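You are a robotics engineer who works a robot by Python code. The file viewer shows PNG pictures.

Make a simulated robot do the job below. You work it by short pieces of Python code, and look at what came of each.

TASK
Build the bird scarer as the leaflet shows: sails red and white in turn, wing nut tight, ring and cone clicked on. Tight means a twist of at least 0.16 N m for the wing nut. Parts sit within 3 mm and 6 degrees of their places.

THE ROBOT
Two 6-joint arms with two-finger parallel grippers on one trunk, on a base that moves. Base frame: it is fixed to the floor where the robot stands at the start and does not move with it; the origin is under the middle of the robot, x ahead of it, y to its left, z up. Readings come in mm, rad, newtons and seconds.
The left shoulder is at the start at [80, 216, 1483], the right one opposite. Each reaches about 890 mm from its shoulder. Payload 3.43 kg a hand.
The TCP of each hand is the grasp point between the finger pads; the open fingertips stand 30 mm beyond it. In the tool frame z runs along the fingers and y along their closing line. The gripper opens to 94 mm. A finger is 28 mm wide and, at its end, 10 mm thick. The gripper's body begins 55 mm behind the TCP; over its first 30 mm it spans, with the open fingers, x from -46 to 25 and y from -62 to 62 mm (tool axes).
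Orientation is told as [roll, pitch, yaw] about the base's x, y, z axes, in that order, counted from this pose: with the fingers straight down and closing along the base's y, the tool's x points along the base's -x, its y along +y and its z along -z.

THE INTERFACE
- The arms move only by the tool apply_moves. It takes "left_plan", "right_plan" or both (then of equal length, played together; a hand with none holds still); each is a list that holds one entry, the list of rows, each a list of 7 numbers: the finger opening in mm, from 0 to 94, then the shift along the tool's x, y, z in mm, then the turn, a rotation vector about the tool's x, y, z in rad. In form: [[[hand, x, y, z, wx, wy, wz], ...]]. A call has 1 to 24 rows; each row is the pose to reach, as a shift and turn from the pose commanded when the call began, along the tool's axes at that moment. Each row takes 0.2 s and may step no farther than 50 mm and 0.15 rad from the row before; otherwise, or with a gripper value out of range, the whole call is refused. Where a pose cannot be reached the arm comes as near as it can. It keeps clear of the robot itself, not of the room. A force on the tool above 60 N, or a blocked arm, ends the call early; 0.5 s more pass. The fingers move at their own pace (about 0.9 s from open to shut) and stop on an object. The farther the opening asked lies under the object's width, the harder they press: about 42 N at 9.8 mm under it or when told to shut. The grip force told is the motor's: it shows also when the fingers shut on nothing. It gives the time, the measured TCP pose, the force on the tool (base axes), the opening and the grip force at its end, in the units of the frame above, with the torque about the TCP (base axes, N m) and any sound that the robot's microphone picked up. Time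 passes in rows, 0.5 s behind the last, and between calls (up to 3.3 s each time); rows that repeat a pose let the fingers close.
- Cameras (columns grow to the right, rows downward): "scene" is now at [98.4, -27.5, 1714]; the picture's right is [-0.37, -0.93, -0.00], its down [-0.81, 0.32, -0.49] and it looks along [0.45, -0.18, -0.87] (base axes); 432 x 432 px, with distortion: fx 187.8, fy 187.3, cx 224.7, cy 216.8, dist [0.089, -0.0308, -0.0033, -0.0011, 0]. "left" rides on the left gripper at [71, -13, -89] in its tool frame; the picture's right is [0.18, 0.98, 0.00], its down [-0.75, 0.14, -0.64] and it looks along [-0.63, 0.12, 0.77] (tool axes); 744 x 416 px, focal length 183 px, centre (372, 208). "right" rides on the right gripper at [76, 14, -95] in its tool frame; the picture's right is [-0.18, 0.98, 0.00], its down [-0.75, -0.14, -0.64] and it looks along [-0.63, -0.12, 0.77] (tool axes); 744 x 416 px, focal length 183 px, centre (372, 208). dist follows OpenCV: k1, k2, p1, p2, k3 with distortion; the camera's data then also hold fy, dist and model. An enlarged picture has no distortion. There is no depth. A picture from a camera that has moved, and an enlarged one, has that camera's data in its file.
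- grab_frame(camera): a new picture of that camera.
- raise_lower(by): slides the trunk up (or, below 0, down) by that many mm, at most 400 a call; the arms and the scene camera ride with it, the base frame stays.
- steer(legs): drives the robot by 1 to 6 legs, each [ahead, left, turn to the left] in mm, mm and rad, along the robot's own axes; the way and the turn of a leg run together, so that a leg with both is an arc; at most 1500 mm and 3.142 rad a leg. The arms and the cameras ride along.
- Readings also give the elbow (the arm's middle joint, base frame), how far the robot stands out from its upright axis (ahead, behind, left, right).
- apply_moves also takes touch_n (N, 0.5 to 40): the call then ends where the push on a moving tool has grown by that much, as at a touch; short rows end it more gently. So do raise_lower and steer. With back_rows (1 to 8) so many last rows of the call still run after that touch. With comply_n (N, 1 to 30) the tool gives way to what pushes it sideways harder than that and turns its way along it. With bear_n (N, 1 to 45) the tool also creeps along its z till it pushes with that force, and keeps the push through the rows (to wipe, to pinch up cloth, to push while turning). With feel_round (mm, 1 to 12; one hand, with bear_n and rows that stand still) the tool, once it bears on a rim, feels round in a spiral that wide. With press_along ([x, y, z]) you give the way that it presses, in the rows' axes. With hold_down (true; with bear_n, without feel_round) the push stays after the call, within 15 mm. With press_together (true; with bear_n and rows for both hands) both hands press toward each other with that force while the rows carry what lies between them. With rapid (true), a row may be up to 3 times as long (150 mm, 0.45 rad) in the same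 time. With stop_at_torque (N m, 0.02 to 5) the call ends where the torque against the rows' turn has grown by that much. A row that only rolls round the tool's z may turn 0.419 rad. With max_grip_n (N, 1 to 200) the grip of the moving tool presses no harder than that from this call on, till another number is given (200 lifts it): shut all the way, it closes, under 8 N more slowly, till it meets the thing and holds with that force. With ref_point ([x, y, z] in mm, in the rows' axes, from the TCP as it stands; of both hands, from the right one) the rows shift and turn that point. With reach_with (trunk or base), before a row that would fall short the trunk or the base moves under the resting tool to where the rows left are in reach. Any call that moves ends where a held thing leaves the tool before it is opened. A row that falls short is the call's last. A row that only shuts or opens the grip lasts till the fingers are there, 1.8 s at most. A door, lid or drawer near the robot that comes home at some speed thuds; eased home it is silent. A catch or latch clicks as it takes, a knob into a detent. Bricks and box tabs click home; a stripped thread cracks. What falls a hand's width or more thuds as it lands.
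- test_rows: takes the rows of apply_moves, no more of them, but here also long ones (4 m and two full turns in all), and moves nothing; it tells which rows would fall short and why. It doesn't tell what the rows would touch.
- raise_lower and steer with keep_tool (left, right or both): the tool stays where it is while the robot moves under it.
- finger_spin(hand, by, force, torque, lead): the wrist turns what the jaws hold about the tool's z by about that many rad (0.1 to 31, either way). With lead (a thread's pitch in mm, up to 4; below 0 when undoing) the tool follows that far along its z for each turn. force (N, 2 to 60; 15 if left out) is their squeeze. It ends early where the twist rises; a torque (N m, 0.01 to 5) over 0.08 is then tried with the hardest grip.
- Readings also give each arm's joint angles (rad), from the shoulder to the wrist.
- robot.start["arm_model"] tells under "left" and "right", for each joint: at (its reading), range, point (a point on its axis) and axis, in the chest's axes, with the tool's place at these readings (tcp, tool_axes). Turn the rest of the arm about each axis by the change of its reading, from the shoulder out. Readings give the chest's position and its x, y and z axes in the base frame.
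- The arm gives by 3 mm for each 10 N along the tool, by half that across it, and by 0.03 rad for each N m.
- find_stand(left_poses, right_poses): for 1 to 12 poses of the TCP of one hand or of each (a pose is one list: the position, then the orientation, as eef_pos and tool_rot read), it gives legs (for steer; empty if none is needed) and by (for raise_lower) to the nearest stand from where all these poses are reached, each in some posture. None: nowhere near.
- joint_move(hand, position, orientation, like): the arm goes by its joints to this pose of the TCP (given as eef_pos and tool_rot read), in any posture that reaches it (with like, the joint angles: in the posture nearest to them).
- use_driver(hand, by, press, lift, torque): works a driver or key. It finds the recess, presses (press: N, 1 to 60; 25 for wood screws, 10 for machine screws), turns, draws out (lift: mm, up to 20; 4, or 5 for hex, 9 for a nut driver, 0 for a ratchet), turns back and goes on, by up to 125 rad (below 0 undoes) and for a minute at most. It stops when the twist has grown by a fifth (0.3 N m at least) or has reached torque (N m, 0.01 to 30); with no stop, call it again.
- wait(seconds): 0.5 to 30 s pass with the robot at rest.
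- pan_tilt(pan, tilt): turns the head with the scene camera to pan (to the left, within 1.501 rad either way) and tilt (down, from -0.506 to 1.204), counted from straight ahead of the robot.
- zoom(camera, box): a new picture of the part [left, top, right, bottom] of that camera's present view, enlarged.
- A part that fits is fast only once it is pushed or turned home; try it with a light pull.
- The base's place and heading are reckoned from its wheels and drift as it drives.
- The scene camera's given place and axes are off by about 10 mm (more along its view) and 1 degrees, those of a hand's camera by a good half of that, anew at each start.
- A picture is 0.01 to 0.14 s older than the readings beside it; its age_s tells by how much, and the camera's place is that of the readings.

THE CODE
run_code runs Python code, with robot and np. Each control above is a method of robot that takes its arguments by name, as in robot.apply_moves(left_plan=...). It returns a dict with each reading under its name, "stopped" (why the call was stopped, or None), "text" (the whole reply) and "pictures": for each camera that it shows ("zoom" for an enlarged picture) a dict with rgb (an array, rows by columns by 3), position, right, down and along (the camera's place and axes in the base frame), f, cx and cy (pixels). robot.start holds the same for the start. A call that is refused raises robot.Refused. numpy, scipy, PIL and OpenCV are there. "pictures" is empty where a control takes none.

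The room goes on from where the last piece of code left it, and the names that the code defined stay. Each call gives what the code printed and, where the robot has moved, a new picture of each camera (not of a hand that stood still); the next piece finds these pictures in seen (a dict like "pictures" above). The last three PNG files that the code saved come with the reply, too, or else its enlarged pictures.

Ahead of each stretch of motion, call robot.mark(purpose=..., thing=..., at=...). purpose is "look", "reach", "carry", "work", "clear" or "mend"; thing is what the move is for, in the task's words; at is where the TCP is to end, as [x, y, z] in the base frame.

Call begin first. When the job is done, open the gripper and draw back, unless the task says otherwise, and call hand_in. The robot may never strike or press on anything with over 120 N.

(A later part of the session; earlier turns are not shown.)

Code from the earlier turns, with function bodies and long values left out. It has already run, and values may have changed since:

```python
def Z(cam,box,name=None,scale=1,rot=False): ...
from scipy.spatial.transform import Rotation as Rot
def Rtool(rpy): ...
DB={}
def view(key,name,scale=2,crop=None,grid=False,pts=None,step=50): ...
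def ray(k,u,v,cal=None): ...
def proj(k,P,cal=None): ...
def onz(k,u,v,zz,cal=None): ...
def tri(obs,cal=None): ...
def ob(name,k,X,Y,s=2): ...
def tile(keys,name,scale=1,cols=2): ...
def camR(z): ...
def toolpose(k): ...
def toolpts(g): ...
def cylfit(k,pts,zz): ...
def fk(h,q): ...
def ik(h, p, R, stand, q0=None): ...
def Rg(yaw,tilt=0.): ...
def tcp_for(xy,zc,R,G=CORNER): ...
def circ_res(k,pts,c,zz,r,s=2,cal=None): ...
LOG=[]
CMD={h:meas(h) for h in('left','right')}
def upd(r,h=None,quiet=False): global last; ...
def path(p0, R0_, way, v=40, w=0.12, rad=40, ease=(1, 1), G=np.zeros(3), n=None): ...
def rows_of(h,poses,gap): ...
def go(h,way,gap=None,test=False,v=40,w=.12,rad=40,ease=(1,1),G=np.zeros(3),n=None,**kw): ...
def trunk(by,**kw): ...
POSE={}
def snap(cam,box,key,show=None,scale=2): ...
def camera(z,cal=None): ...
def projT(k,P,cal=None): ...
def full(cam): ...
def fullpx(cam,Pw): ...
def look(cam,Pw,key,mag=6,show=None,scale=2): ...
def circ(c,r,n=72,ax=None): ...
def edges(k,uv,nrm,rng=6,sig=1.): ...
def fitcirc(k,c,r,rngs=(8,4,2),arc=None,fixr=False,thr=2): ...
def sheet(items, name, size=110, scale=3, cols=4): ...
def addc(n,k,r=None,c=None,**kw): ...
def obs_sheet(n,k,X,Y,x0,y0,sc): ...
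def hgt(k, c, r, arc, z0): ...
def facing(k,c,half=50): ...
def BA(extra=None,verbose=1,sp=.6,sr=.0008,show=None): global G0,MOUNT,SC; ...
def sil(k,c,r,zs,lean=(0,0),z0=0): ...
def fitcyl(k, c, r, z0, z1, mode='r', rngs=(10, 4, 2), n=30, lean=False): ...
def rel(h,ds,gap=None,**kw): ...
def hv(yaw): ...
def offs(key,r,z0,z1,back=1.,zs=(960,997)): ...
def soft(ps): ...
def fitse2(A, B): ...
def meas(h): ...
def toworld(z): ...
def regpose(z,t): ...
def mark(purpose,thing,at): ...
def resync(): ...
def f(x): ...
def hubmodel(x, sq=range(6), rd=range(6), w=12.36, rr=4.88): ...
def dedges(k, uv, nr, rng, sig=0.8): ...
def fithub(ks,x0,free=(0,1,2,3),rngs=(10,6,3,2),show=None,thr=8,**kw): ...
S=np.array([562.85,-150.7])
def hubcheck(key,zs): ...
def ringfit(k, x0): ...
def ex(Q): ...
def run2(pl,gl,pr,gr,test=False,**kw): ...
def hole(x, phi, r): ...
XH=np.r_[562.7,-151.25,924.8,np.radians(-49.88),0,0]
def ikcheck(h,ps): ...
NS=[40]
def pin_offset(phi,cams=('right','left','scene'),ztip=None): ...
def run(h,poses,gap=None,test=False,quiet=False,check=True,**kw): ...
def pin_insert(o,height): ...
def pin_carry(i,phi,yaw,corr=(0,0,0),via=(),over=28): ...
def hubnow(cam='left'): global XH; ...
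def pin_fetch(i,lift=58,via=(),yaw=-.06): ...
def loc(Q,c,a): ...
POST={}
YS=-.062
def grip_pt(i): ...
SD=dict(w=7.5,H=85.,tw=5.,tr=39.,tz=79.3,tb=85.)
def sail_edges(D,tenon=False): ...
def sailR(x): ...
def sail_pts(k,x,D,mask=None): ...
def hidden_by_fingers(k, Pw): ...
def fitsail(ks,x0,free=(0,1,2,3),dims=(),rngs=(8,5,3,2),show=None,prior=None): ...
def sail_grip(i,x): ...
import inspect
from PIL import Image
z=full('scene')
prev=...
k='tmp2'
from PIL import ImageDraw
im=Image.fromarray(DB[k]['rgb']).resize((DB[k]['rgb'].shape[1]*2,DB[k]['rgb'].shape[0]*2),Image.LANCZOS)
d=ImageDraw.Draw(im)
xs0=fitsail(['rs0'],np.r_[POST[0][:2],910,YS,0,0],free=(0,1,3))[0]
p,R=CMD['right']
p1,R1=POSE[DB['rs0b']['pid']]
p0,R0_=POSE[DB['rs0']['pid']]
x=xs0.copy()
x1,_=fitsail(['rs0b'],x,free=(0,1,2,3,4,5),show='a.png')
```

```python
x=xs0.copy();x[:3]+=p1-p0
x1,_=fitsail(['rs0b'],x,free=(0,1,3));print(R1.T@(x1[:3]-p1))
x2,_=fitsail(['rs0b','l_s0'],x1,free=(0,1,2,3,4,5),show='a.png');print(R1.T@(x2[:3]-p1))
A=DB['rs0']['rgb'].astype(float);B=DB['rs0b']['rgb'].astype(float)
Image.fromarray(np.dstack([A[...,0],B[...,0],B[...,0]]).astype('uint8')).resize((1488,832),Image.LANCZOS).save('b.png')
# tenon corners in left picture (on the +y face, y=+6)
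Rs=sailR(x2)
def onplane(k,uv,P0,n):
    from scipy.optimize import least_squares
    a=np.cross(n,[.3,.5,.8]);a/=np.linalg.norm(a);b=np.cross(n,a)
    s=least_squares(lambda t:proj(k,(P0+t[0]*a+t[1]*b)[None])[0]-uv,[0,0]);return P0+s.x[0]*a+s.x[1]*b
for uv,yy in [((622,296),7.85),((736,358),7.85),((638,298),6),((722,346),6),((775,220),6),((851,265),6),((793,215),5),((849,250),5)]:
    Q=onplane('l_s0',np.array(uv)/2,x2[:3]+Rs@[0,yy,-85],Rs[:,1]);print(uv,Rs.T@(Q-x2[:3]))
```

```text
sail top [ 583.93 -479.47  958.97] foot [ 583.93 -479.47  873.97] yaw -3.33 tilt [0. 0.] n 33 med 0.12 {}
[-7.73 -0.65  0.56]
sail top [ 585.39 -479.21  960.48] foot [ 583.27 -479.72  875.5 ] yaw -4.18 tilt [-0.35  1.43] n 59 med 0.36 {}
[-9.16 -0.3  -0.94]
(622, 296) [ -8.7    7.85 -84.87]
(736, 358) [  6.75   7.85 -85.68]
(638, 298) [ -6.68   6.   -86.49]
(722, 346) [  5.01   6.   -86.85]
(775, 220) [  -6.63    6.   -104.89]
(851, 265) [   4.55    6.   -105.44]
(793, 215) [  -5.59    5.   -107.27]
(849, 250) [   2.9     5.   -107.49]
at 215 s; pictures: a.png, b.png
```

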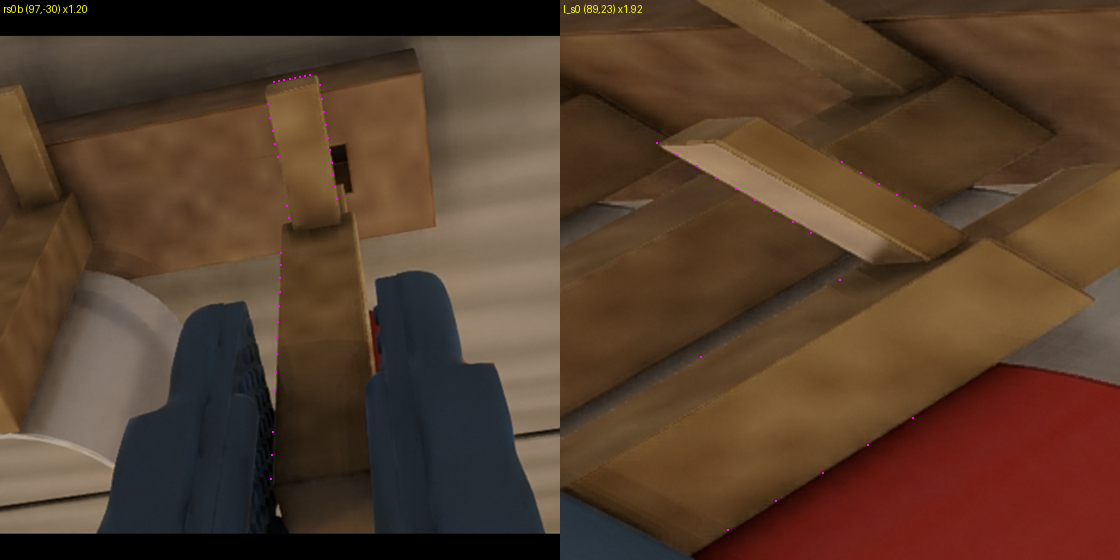

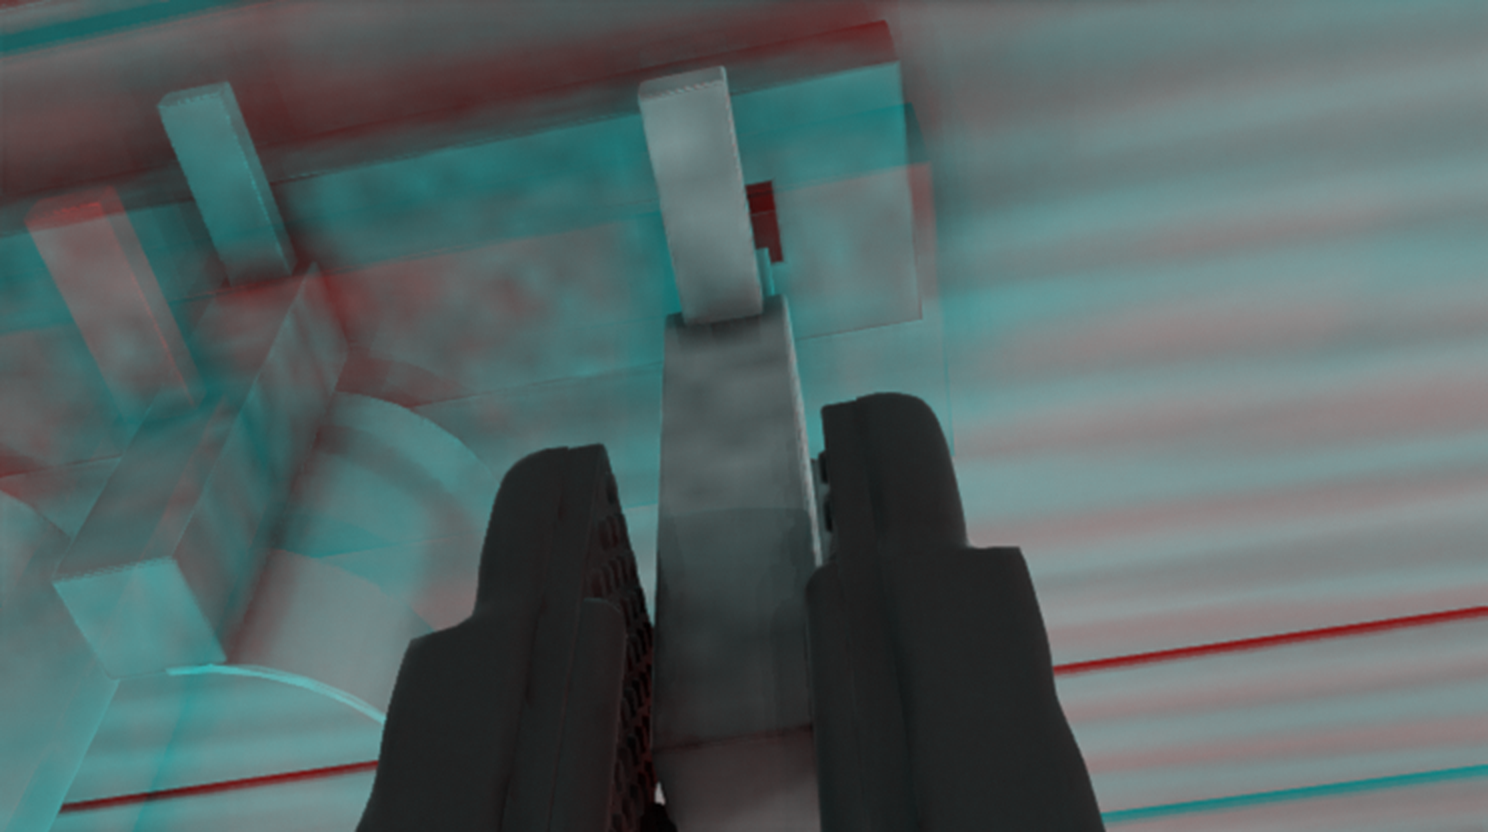

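```python
hubnow()
TS=np.array([-7.75,-0.7,0.6])
def sail_target(phi,TS,z,dyaw=0):
    hl,a=hole(XH,phi,68);R=Rg(a+dyaw);p=np.r_[hl[:2],0]-R@np.r_[TS[:2],0];p[2]=z;return p,R
pt,Rt=sail_target(-49.3,TS,1037.5)
p,R=CMD['right']
ps=soft(path(p,R,[(p+[0,25,75],R),(np.r_[pt[0]-3,pt[1]-60,1060],Rg(-.75)),(np.r_[pt[:2],1060],Rt),(pt,Rt)],v=40,w=.12,rad=30))
print(len(ps));ikcheck('right',ps)
for q in ps: print(q[0].round(0),end=' ')
```

```text
hub [ 562.45 -150.96  925.68] ang -49.34 tilt [0. 0.] n 87 med 0.15
14
ik max err 0.0 j6 min -1.92 j7 0.14 1.45 elbow 1.04
[ 578. -475.  972.] [ 578. -467.  997.] [ 578. -450. 1028.] [ 580. -428. 1039.] [ 584. -397. 1042.] [ 587. -366. 1046.] [ 591. -335. 1050.] [ 594. -304. 1054.] [ 597. -275. 1058.] [ 600. -247. 1060.] [ 602. -211. 1059.] [ 602. -197. 1047.] [ 602. -197. 1040.] [ 602. -197. 1038.]
at 215 s; pictures: 453_zoom.png
```

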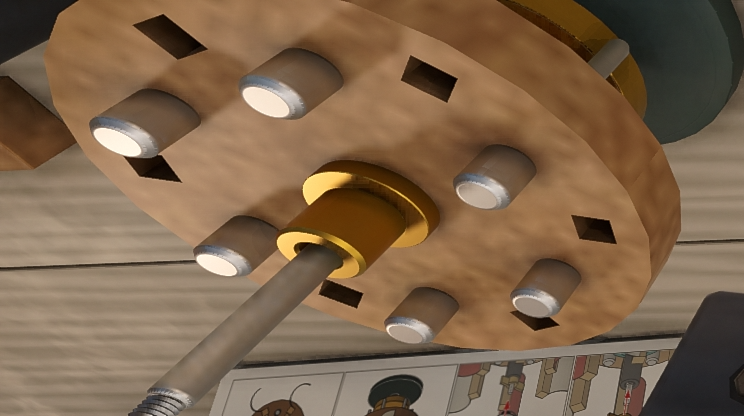

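```python
mark('carry','red sail',pt-[0,0,28])
r=run('right',ps,gap=5)
def sail_hover(phi,TS,cams=('right','left','scene')):
    NS[0]+=1;hl,a=hole(XH,phi,68);n=NS[0]
    snap('right',[225,0,535,173],'r%dh'%n);snap('right',[315,105,439,215],'r%d'%n)
    p,R=POSE[DB['r%d'%n]['pid']]
    xh=fithub('r%dh'%n,XH,free=(0,1,2,3),rngs=(6,3,2));hk,a=hole(xh,phi,68)
    x0=np.r_[p+R@TS,np.arctan2(-R[1,0],-R[0,0]),0,0]
    xs,_=fitsail(['r%d'%n],x0,free=(0,1,3))
    print('in tool',R.T@(xs[:3]-p),'offset',xs[:2]-hk[:2],'dyaw',np.degrees((xs[3]-a+np.pi)%(2*np.pi)-np.pi).round(2),'tool tilt',np.degrees(R[:2,2]),'tip height',xs[2]-107-xh[2])
    return n,xs,xh,hk,a
n,xs,xh,hk,a=sail_hover(-49.3,TS)
view('r%dh'%n,'a.png',scale=2);look('left',hk+[0,0,10],'l%d'%n,show='b.png');look('scene',hk+[0,0,10],'s%d'%n,show='c.png')
```

```text
t 217.8 stopped: None
  right [602.4, -195.2, 1036.4] [-0.005, 0.003, -0.867] F [0.5, 0.2, 0.3] T [0.04, 0.01, 0.0] gap 19.3 41.9 q [-0.443, 0.661, 0.0, 1.035, 0.0, -1.702, 1.449]
  chest [17.0, -306.7, 1502.3] [18.2, -307.7, 0.137]
  > right joints allow a turn about the tool's z of: [1.571, -4.363]
  world [ 602.25 -196.18 1036.4 ] meas-cmd [-0.14  0.37 -1.1 ] [-0.06  0.33 -0.16]
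hub [ 561.73 -150.49  924.49] ang -49.4 tilt [0. 0.] n 42 med 0.18
sail top [ 607.19 -204.18 1035.75] foot [ 607.19 -204.18  950.75] yaw -49.92 tilt [0. 0.] n 30 med 0.37 {}
in tool [-9.1  -1.44  0.6 ] offset [ 1.21 -2.06] dyaw -0.52 tool tilt [-0.33 -0.06] tip height 4.265042405240592
at 218 s; pictures: scene, right, a.png, b.png, c.png
```

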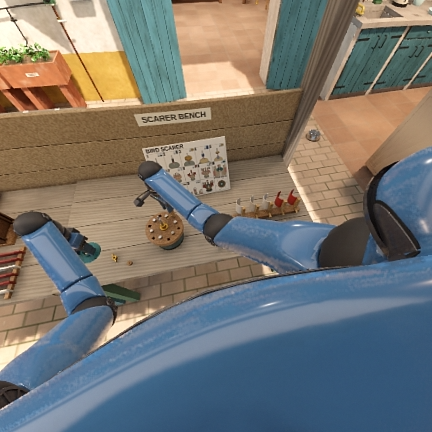

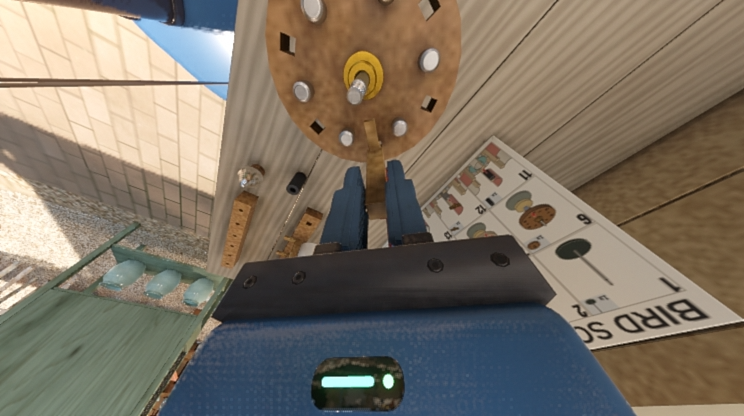

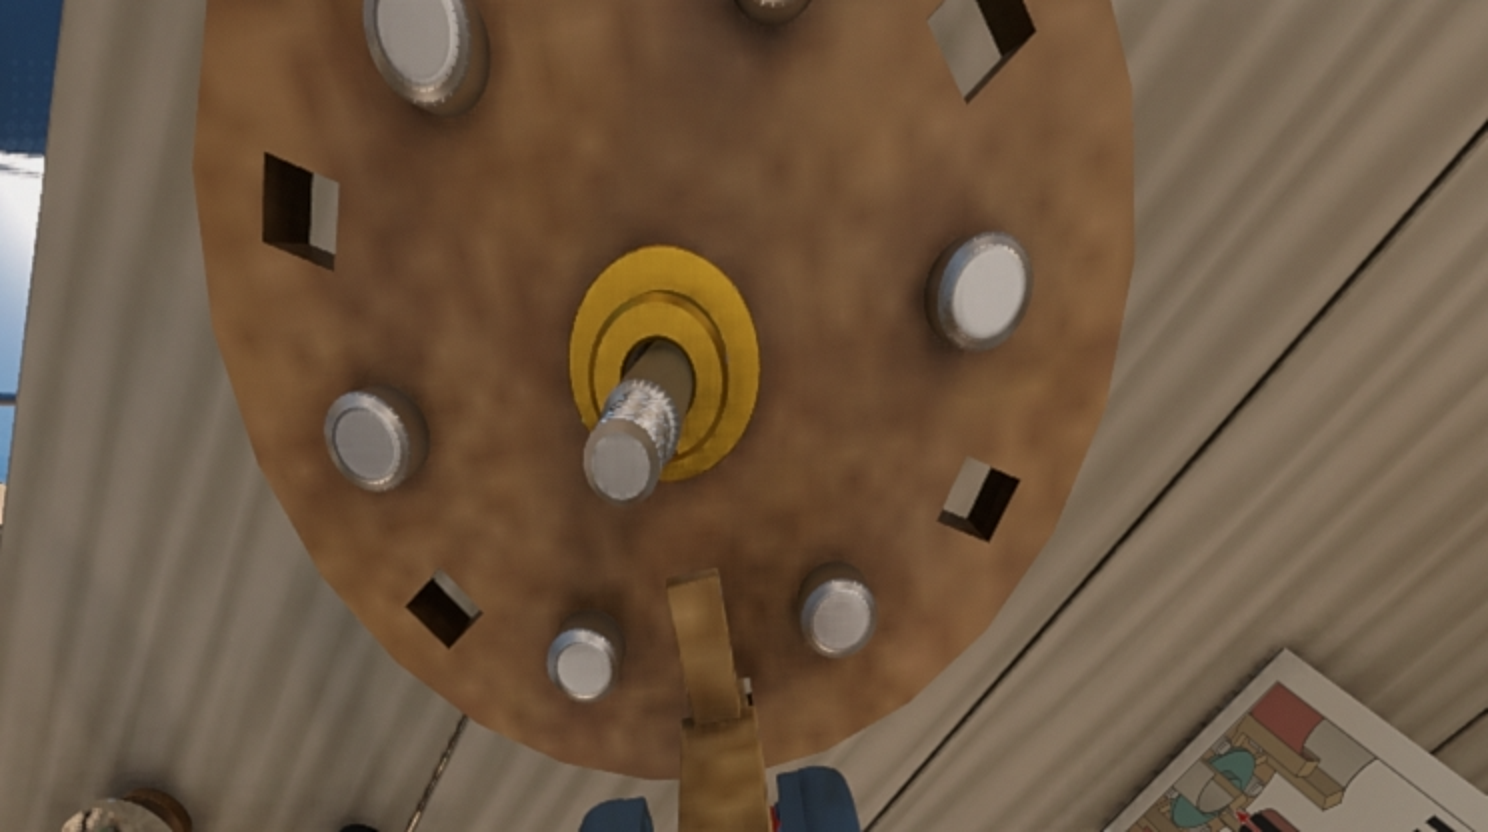

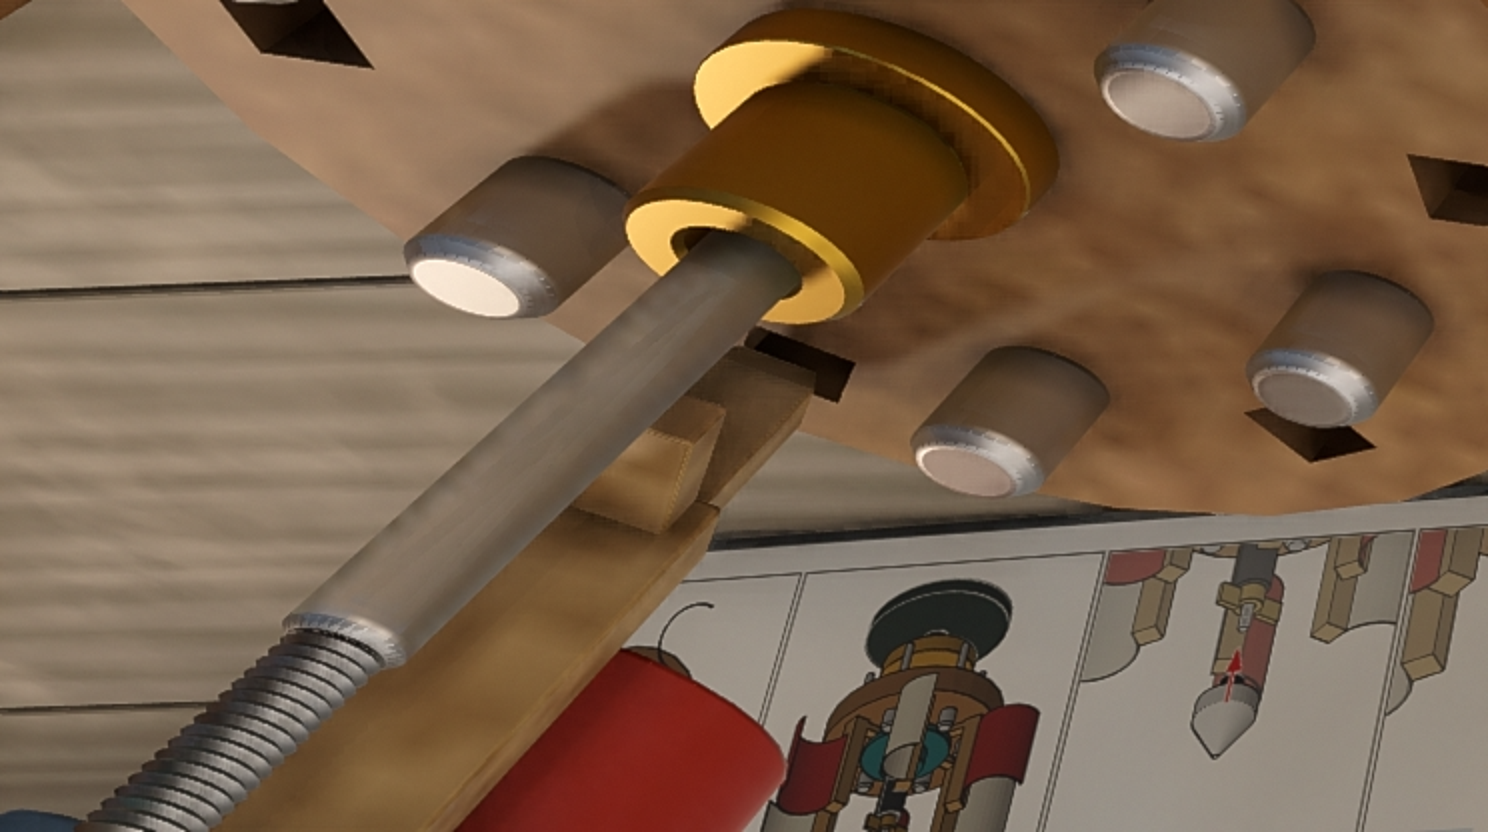

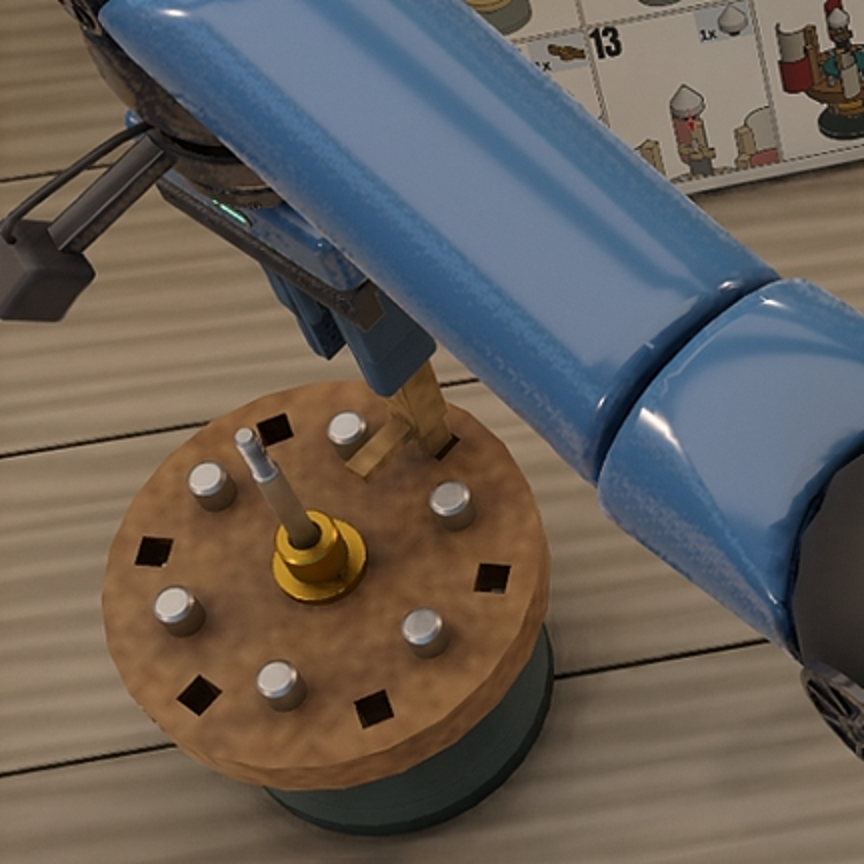

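```python
def intool(k,xs):
    p,R=POSE[DB[k]['pid']];return R.T@(xs[:3]-p),R.T@sailR(xs)
HS=intool('rs0',xs0);HS2=intool('rs0b',x1);print(HS,HS2)
def tenon_pts(top,Rs):
    E=[]
    for sx in(-1,1):
        for sy in(-1,1):
            E+= [[sx*5.8,sy*5.8,z] for z in np.linspace(-86,-104.5,8)]+[[sx*7.85,sy*7.85,z] for z in np.linspace(-85,-45,9)]+[[sx*4.5,sy*4.5,-107]]
    for sy in(-1,1):
        for z in (-79.3,-85): E+=[[x,sy*5,z] for x in np.linspace(-8,-38.5,8)]
    return np.array(E)@Rs.T+top
def sq(hk,a,w=6.2):
    c=[(1,1),(1,-1),(-1,-1),(-1,1),(1,1)];Rz=Rot.from_euler('z',a).as_matrix()
    return np.array([hk+Rz@np.r_[w*((1-u)*np.array(c[i])+u*np.array(c[i+1])),0] for i in range(4) for u in (0,.25,.5,.75)])
def sail_hover(phi,HS,kref,show=True):
    NS[0]+=1;n=NS[0]
    snap('right',[225,0,535,173],'r%dh'%n);snap('right',[315,110,439,215],'r%d'%n)
    p,R=POSE[DB['r%d'%n]['pid']]
    xh=fithub('r%dh'%n,XH,free=(0,1,2,3),rngs=(6,3,2));hk,a=hole(xh,phi,68)
    top=p+R@HS[0];Rs=R@HS[1];tip=top+Rs@[0,0,-107];off=tip-hk
    dy=(np.arctan2(Rs[1,0],Rs[0,0])-a+np.pi)%(2*np.pi)-np.pi
    print('tip offset',off,'dyaw',np.degrees(dy).round(2),'sail lean',np.degrees(Rs[:2,2]))
    its=[('r%d'%n,top+Rs@[-12,0,-85],[tenon_pts(top,Rs),sq(hk,a)],'r',190)]
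    for cam in('left','scene'):
        k='%s%d'%(cam[0],n)
        try:
            if cam=='left': look(cam,np.r_[S,930],k+'h',mag=4.5);look(cam,hk+[0,0,12],k)
            else: look(cam,np.r_[S,945],k);DB[k+'h']=DB[k]
            x=fithub(k+'h',XH,free=(0,1,3),rngs=(6,3,2));h2,a2=hole(x,phi,68);d=h2-hk
            Q=tenon_pts(top+d,Rs);its.append((k,h2+[0,0,18],[Q,sq(h2,a2)],k,int(np.ptp(proj(k,Q),axis=0).max()*1.1+20)))
        except Exception as e: print(cam,e)
    sheet(its,'a.png',size=140,scale=4,cols=3)
    A=DB[kref]['rgb'].astype(float);B=DB['r%d'%n]['rgb'].astype(float)
    Image.fromarray(np.dstack([A[...,0],B[...,0],B[...,0]]).astype('uint8')).resize((1116,624),Image.LANCZOS).save('b.png')
    return off,dy,Rs,n
off,dy,Rs,n=sail_hover(-49.3,HS2,'rs0b')
```

```text
(array([-7.83, -0.91,  0.57]), array([[-1.  , -0.01, -0.  ],
       [-0.01,  1.  ,  0.  ],
       [ 0.  ,  0.  , -1.  ]])) (array([-7.73, -0.65,  0.56]), array([[-1., -0., -0.],
       [-0.,  1.,  0.],
       [ 0.,  0., -1.]]))
hub [ 561.73 -150.49  924.49] ang -49.4 tilt [0. 0.] n 43 med 0.18
tip offset [ 0.07 -0.66  4.31] dyaw -0.17 sail lean [0.45 0.09]
hub [ 562.2  -150.81  924.8 ] ang -49.28 tilt [0. 0.] n 81 med 0.1
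hub [ 562.03 -151.53  924.8 ] ang -49.41 tilt [0. 0.] n 107 med 0.1
at 218 s; pictures: a.png, b.png
```

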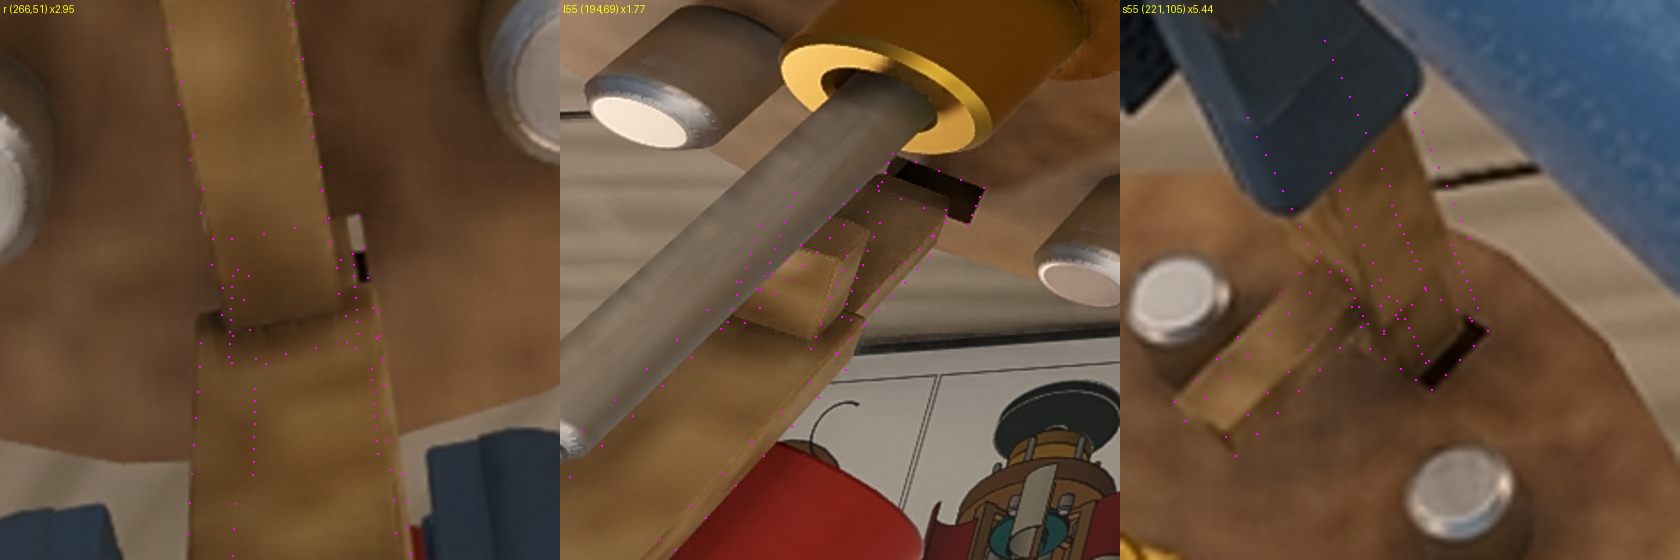

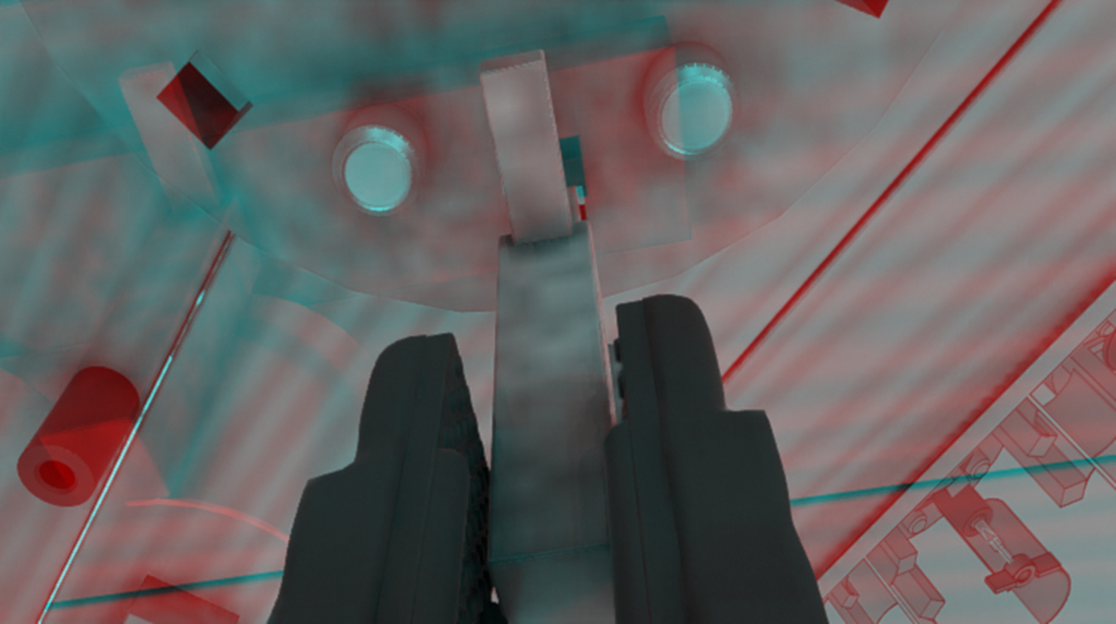

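```python
mark('carry','red sail',CMD['right'][0]-[0,0,27])
c=np.array([0,.3,0])
r=rel('right',[c+[0,0,-z] for z in (3,7,12,17,21,24,26,27.5,28.5)],gap=5,touch_n=6)
snap('right',[225,0,535,173],'tmp','a.png');look('left',hole(XH,-49.3,68)[0]+[0,0,10],'tmp2',show='b.png')
```

```text
t 219.1 stopped: stopped in row 4 (right hand): the force on the tool changed by as much as was asked; the commanded pose now lies on the row's line, as far along as the tool got
  right [603.8, -195.3, 1031.5] [-0.004, -0.001, -0.866] F [-0.6, -0.5, 2.1] T [-0.02, 0.03, -0.01] gap 19.3 42.1 q [-0.443, 0.661, 0.0, 1.019, -0.002, -1.682, 1.449]
  chest [18.2, -307.0, 1501.9] [18.2, -307.7, 0.137]
  > right joints allow a turn about the tool's z of: [1.571, -4.363]
  > stopped in row 4 (right hand): the force on the tool changed by as much as was asked; the commanded pose now lies on the row's line, as far along as the tool got
  world [ 603.65 -196.27 1031.5 ] meas-cmd [ 1.26 -0.03 -0.  ] [-0.19  0.14 -0.1 ]
at 219 s; pictures: scene, right, a.png, b.png
```

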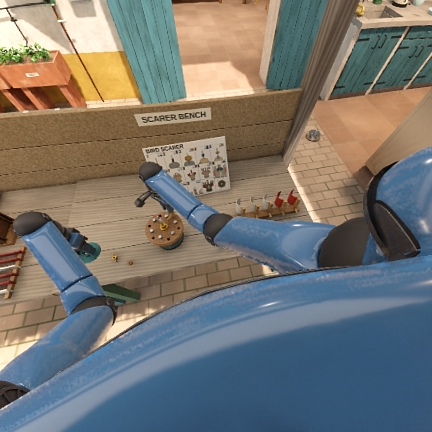

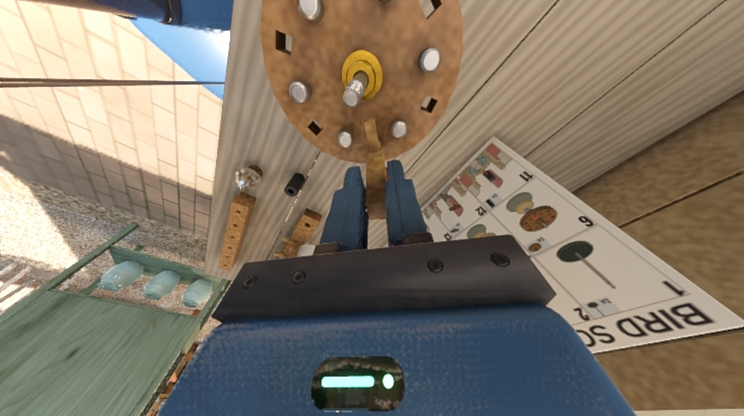

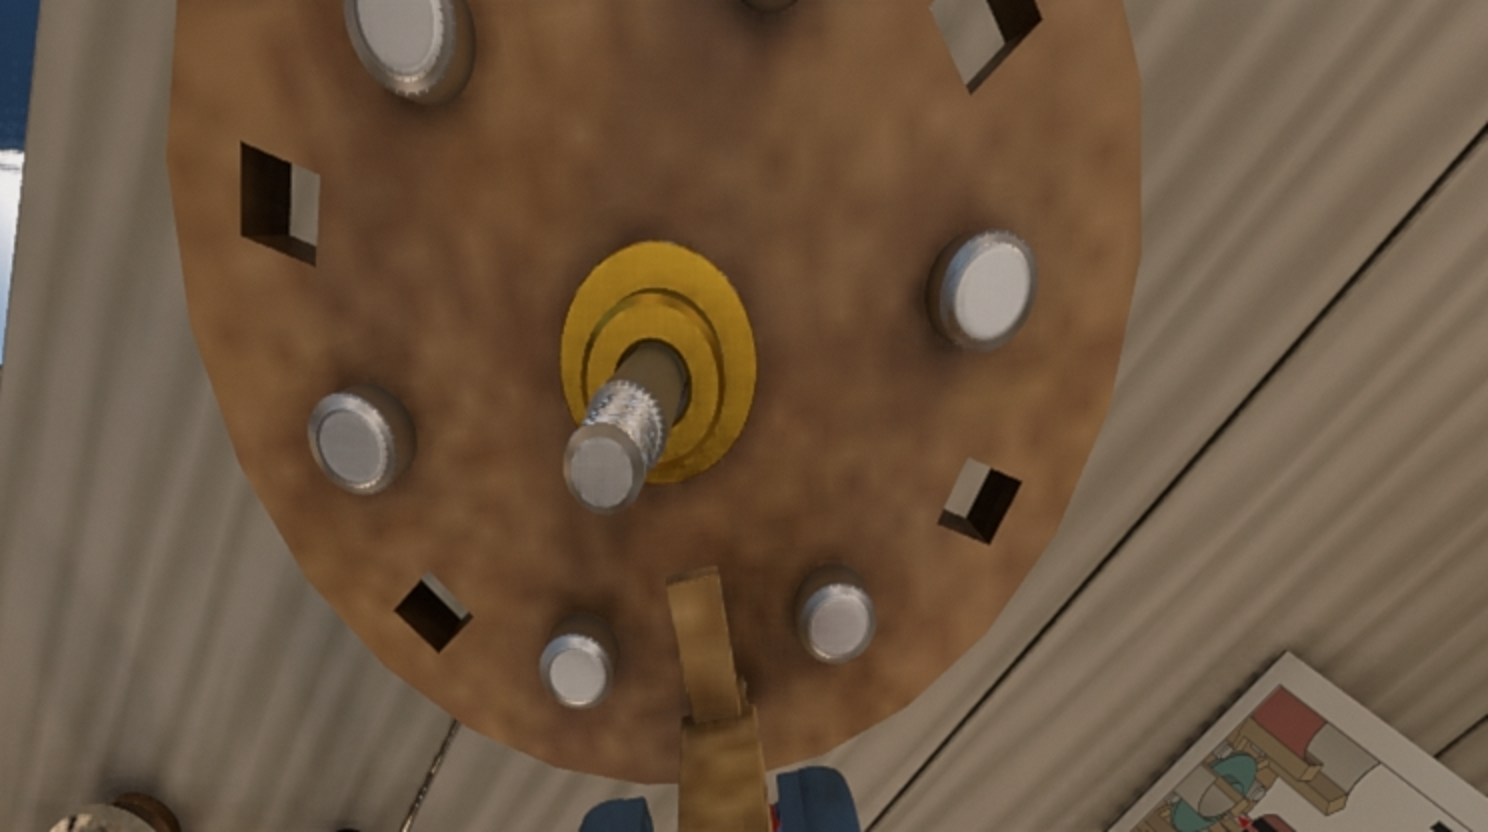

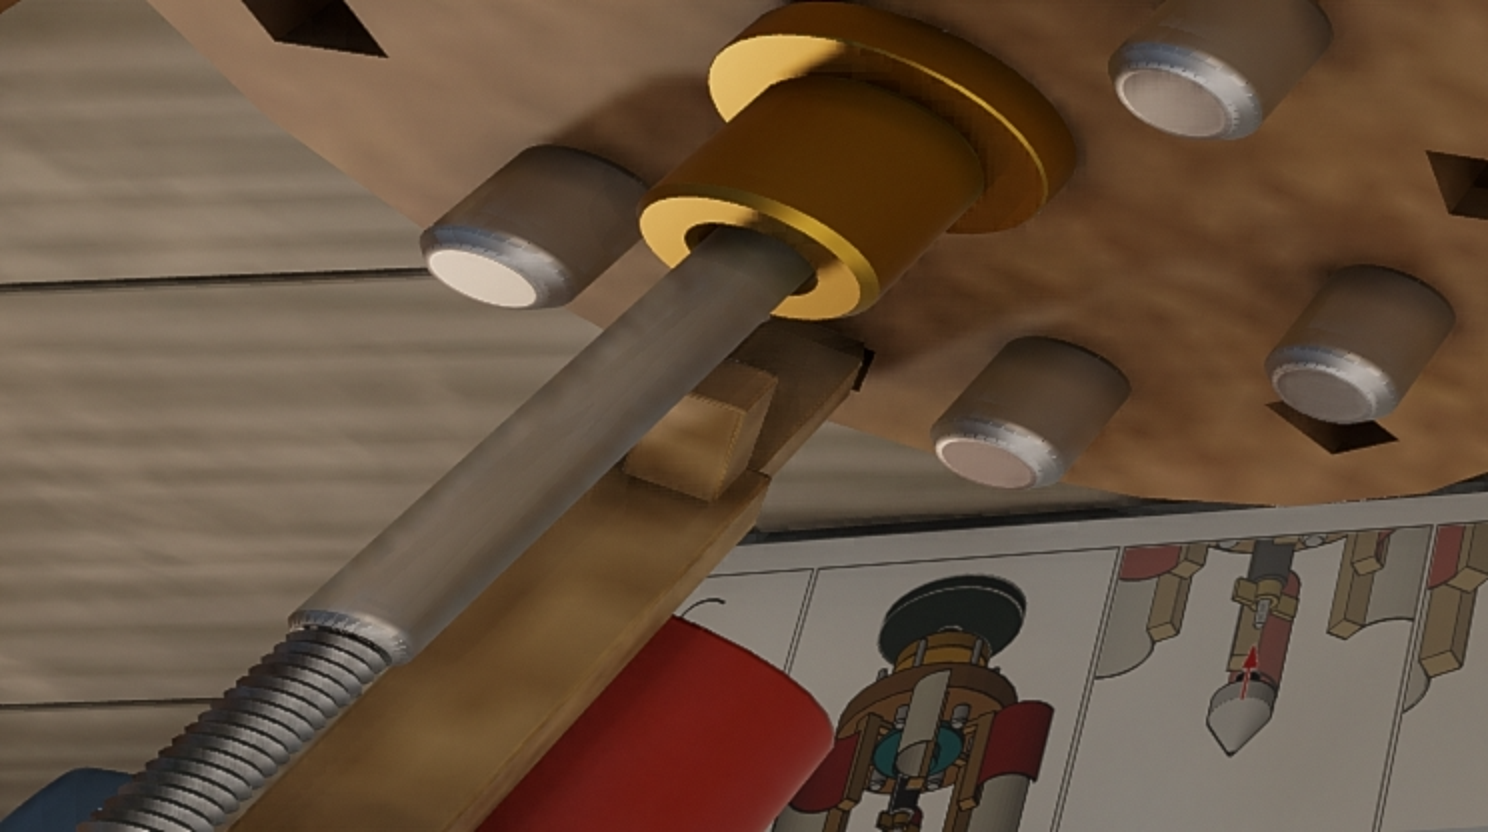

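```python
off,dy,Rs,n=sail_hover(-49.3,HS2,'rs0b')
x=fithub('r%dh'%n,XH,free=(0,1,2,3,4,5),rngs=(6,3,2));x=fithub('l%dh'%n,XH,free=(0,1,2,3,4,5),rngs=(6,3,2))
hk,a=hole(XH,-49.3,68)
sheet([('l%d'%n,hk,[],'l',130),('s%d'%n,hk,[],'s',50),('r%d'%n,hk,[],'r',110)],'c.png',size=140,scale=4,cols=3)
```

```text
hub [ 561.76 -150.87  924.39] ang -49.4 tilt [0. 0.] n 41 med 0.17
tip offset [ 1.26 -0.62 -0.12] dyaw -0.1 sail lean [0.26 0.22]
hub [ 562.9  -150.58  924.8 ] ang -49.09 tilt [0. 0.] n 48 med 0.29
hub [ 562.27 -150.96  924.8 ] ang -49.65 tilt [0. 0.] n 106 med 0.26
hub [ 561.9  -150.79  924.85] ang -49.47 tilt [0.67 0.95] n 42 med 0.07
hub [ 562.31 -149.93  924.8 ] ang -49.38 tilt [0.67 0.72] n 76 med 0.08
at 219 s; pictures: a.png, b.png, c.png
```

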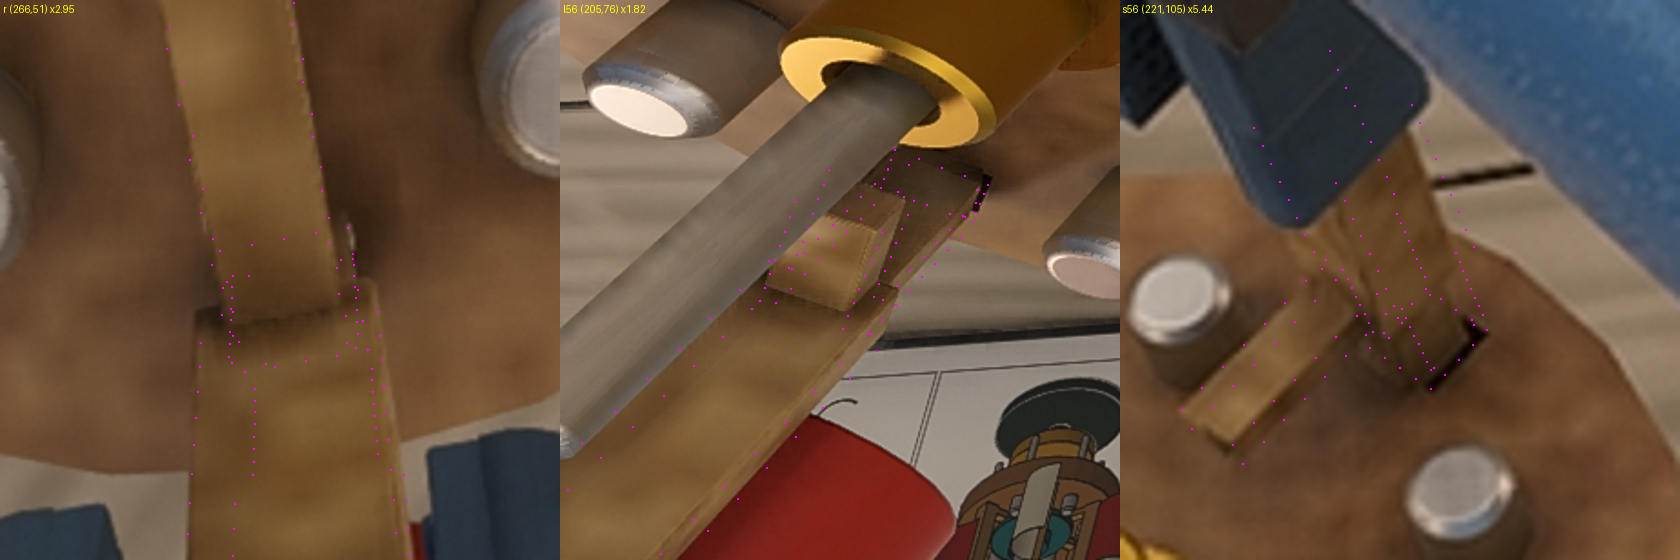

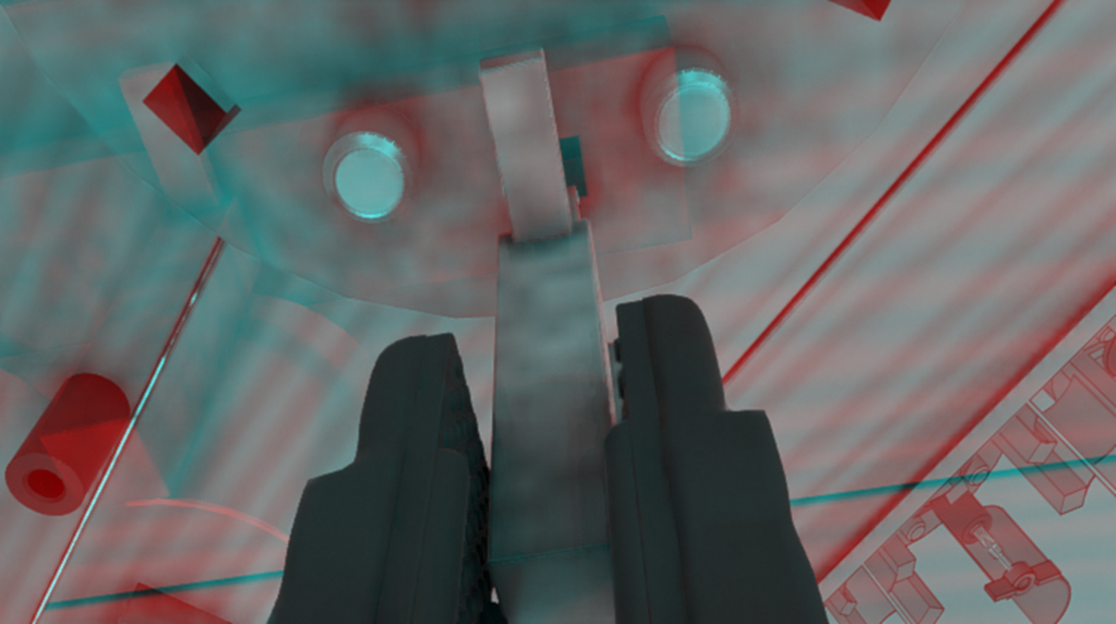

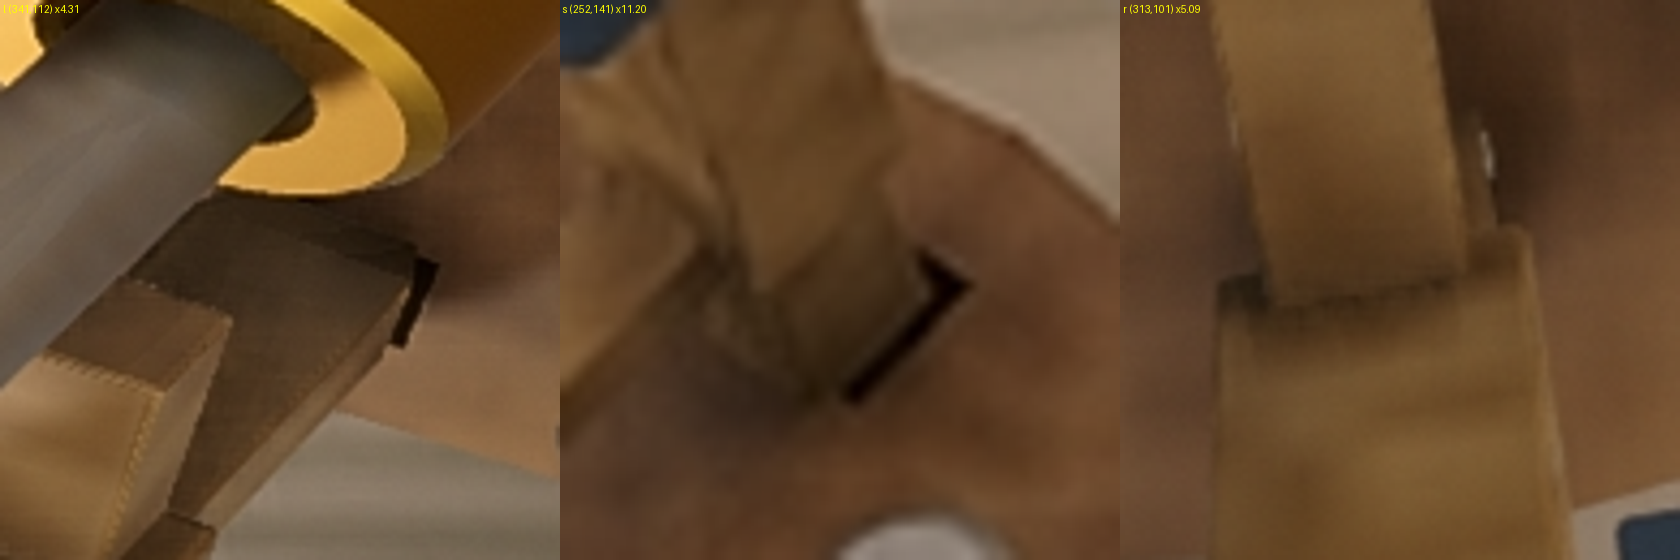

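```python
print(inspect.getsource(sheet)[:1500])
def crop(k,Pw,half,scale,gain=1.):
    u=proj(k,np.array([Pw]))[0];x0,y0=int(u[0]-half),int(u[1]-half)
    im=Image.fromarray(np.clip(DB[k]['rgb']*gain,0,255).astype('uint8')).crop((x0,y0,x0+2*half,y0+2*half)).resize((2*half*scale,)*2,Image.BICUBIC);return im,(x0,y0,scale)
im,cs=crop('s56',hk+[0,0,25],55,10,1.7);im.save('a.png');print(cs)
im,cl=crop('l56',hk+[0,0,18],110,5,1.9);im.save('b.png');print(cl)
```

```text
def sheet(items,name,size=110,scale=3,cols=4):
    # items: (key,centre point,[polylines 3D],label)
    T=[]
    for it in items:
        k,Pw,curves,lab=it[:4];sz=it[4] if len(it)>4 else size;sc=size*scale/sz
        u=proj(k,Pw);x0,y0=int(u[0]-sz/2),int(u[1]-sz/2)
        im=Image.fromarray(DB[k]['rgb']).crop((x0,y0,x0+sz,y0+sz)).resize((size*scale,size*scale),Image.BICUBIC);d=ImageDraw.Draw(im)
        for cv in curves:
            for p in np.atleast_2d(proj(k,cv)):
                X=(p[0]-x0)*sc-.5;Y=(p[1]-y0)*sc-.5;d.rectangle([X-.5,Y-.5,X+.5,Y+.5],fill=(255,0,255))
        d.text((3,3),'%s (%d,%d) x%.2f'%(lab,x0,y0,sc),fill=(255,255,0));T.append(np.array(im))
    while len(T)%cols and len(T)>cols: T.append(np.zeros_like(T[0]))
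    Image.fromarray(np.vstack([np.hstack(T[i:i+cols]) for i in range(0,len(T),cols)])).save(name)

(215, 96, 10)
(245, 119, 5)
at 219 s; pictures: a.png, b.png
```

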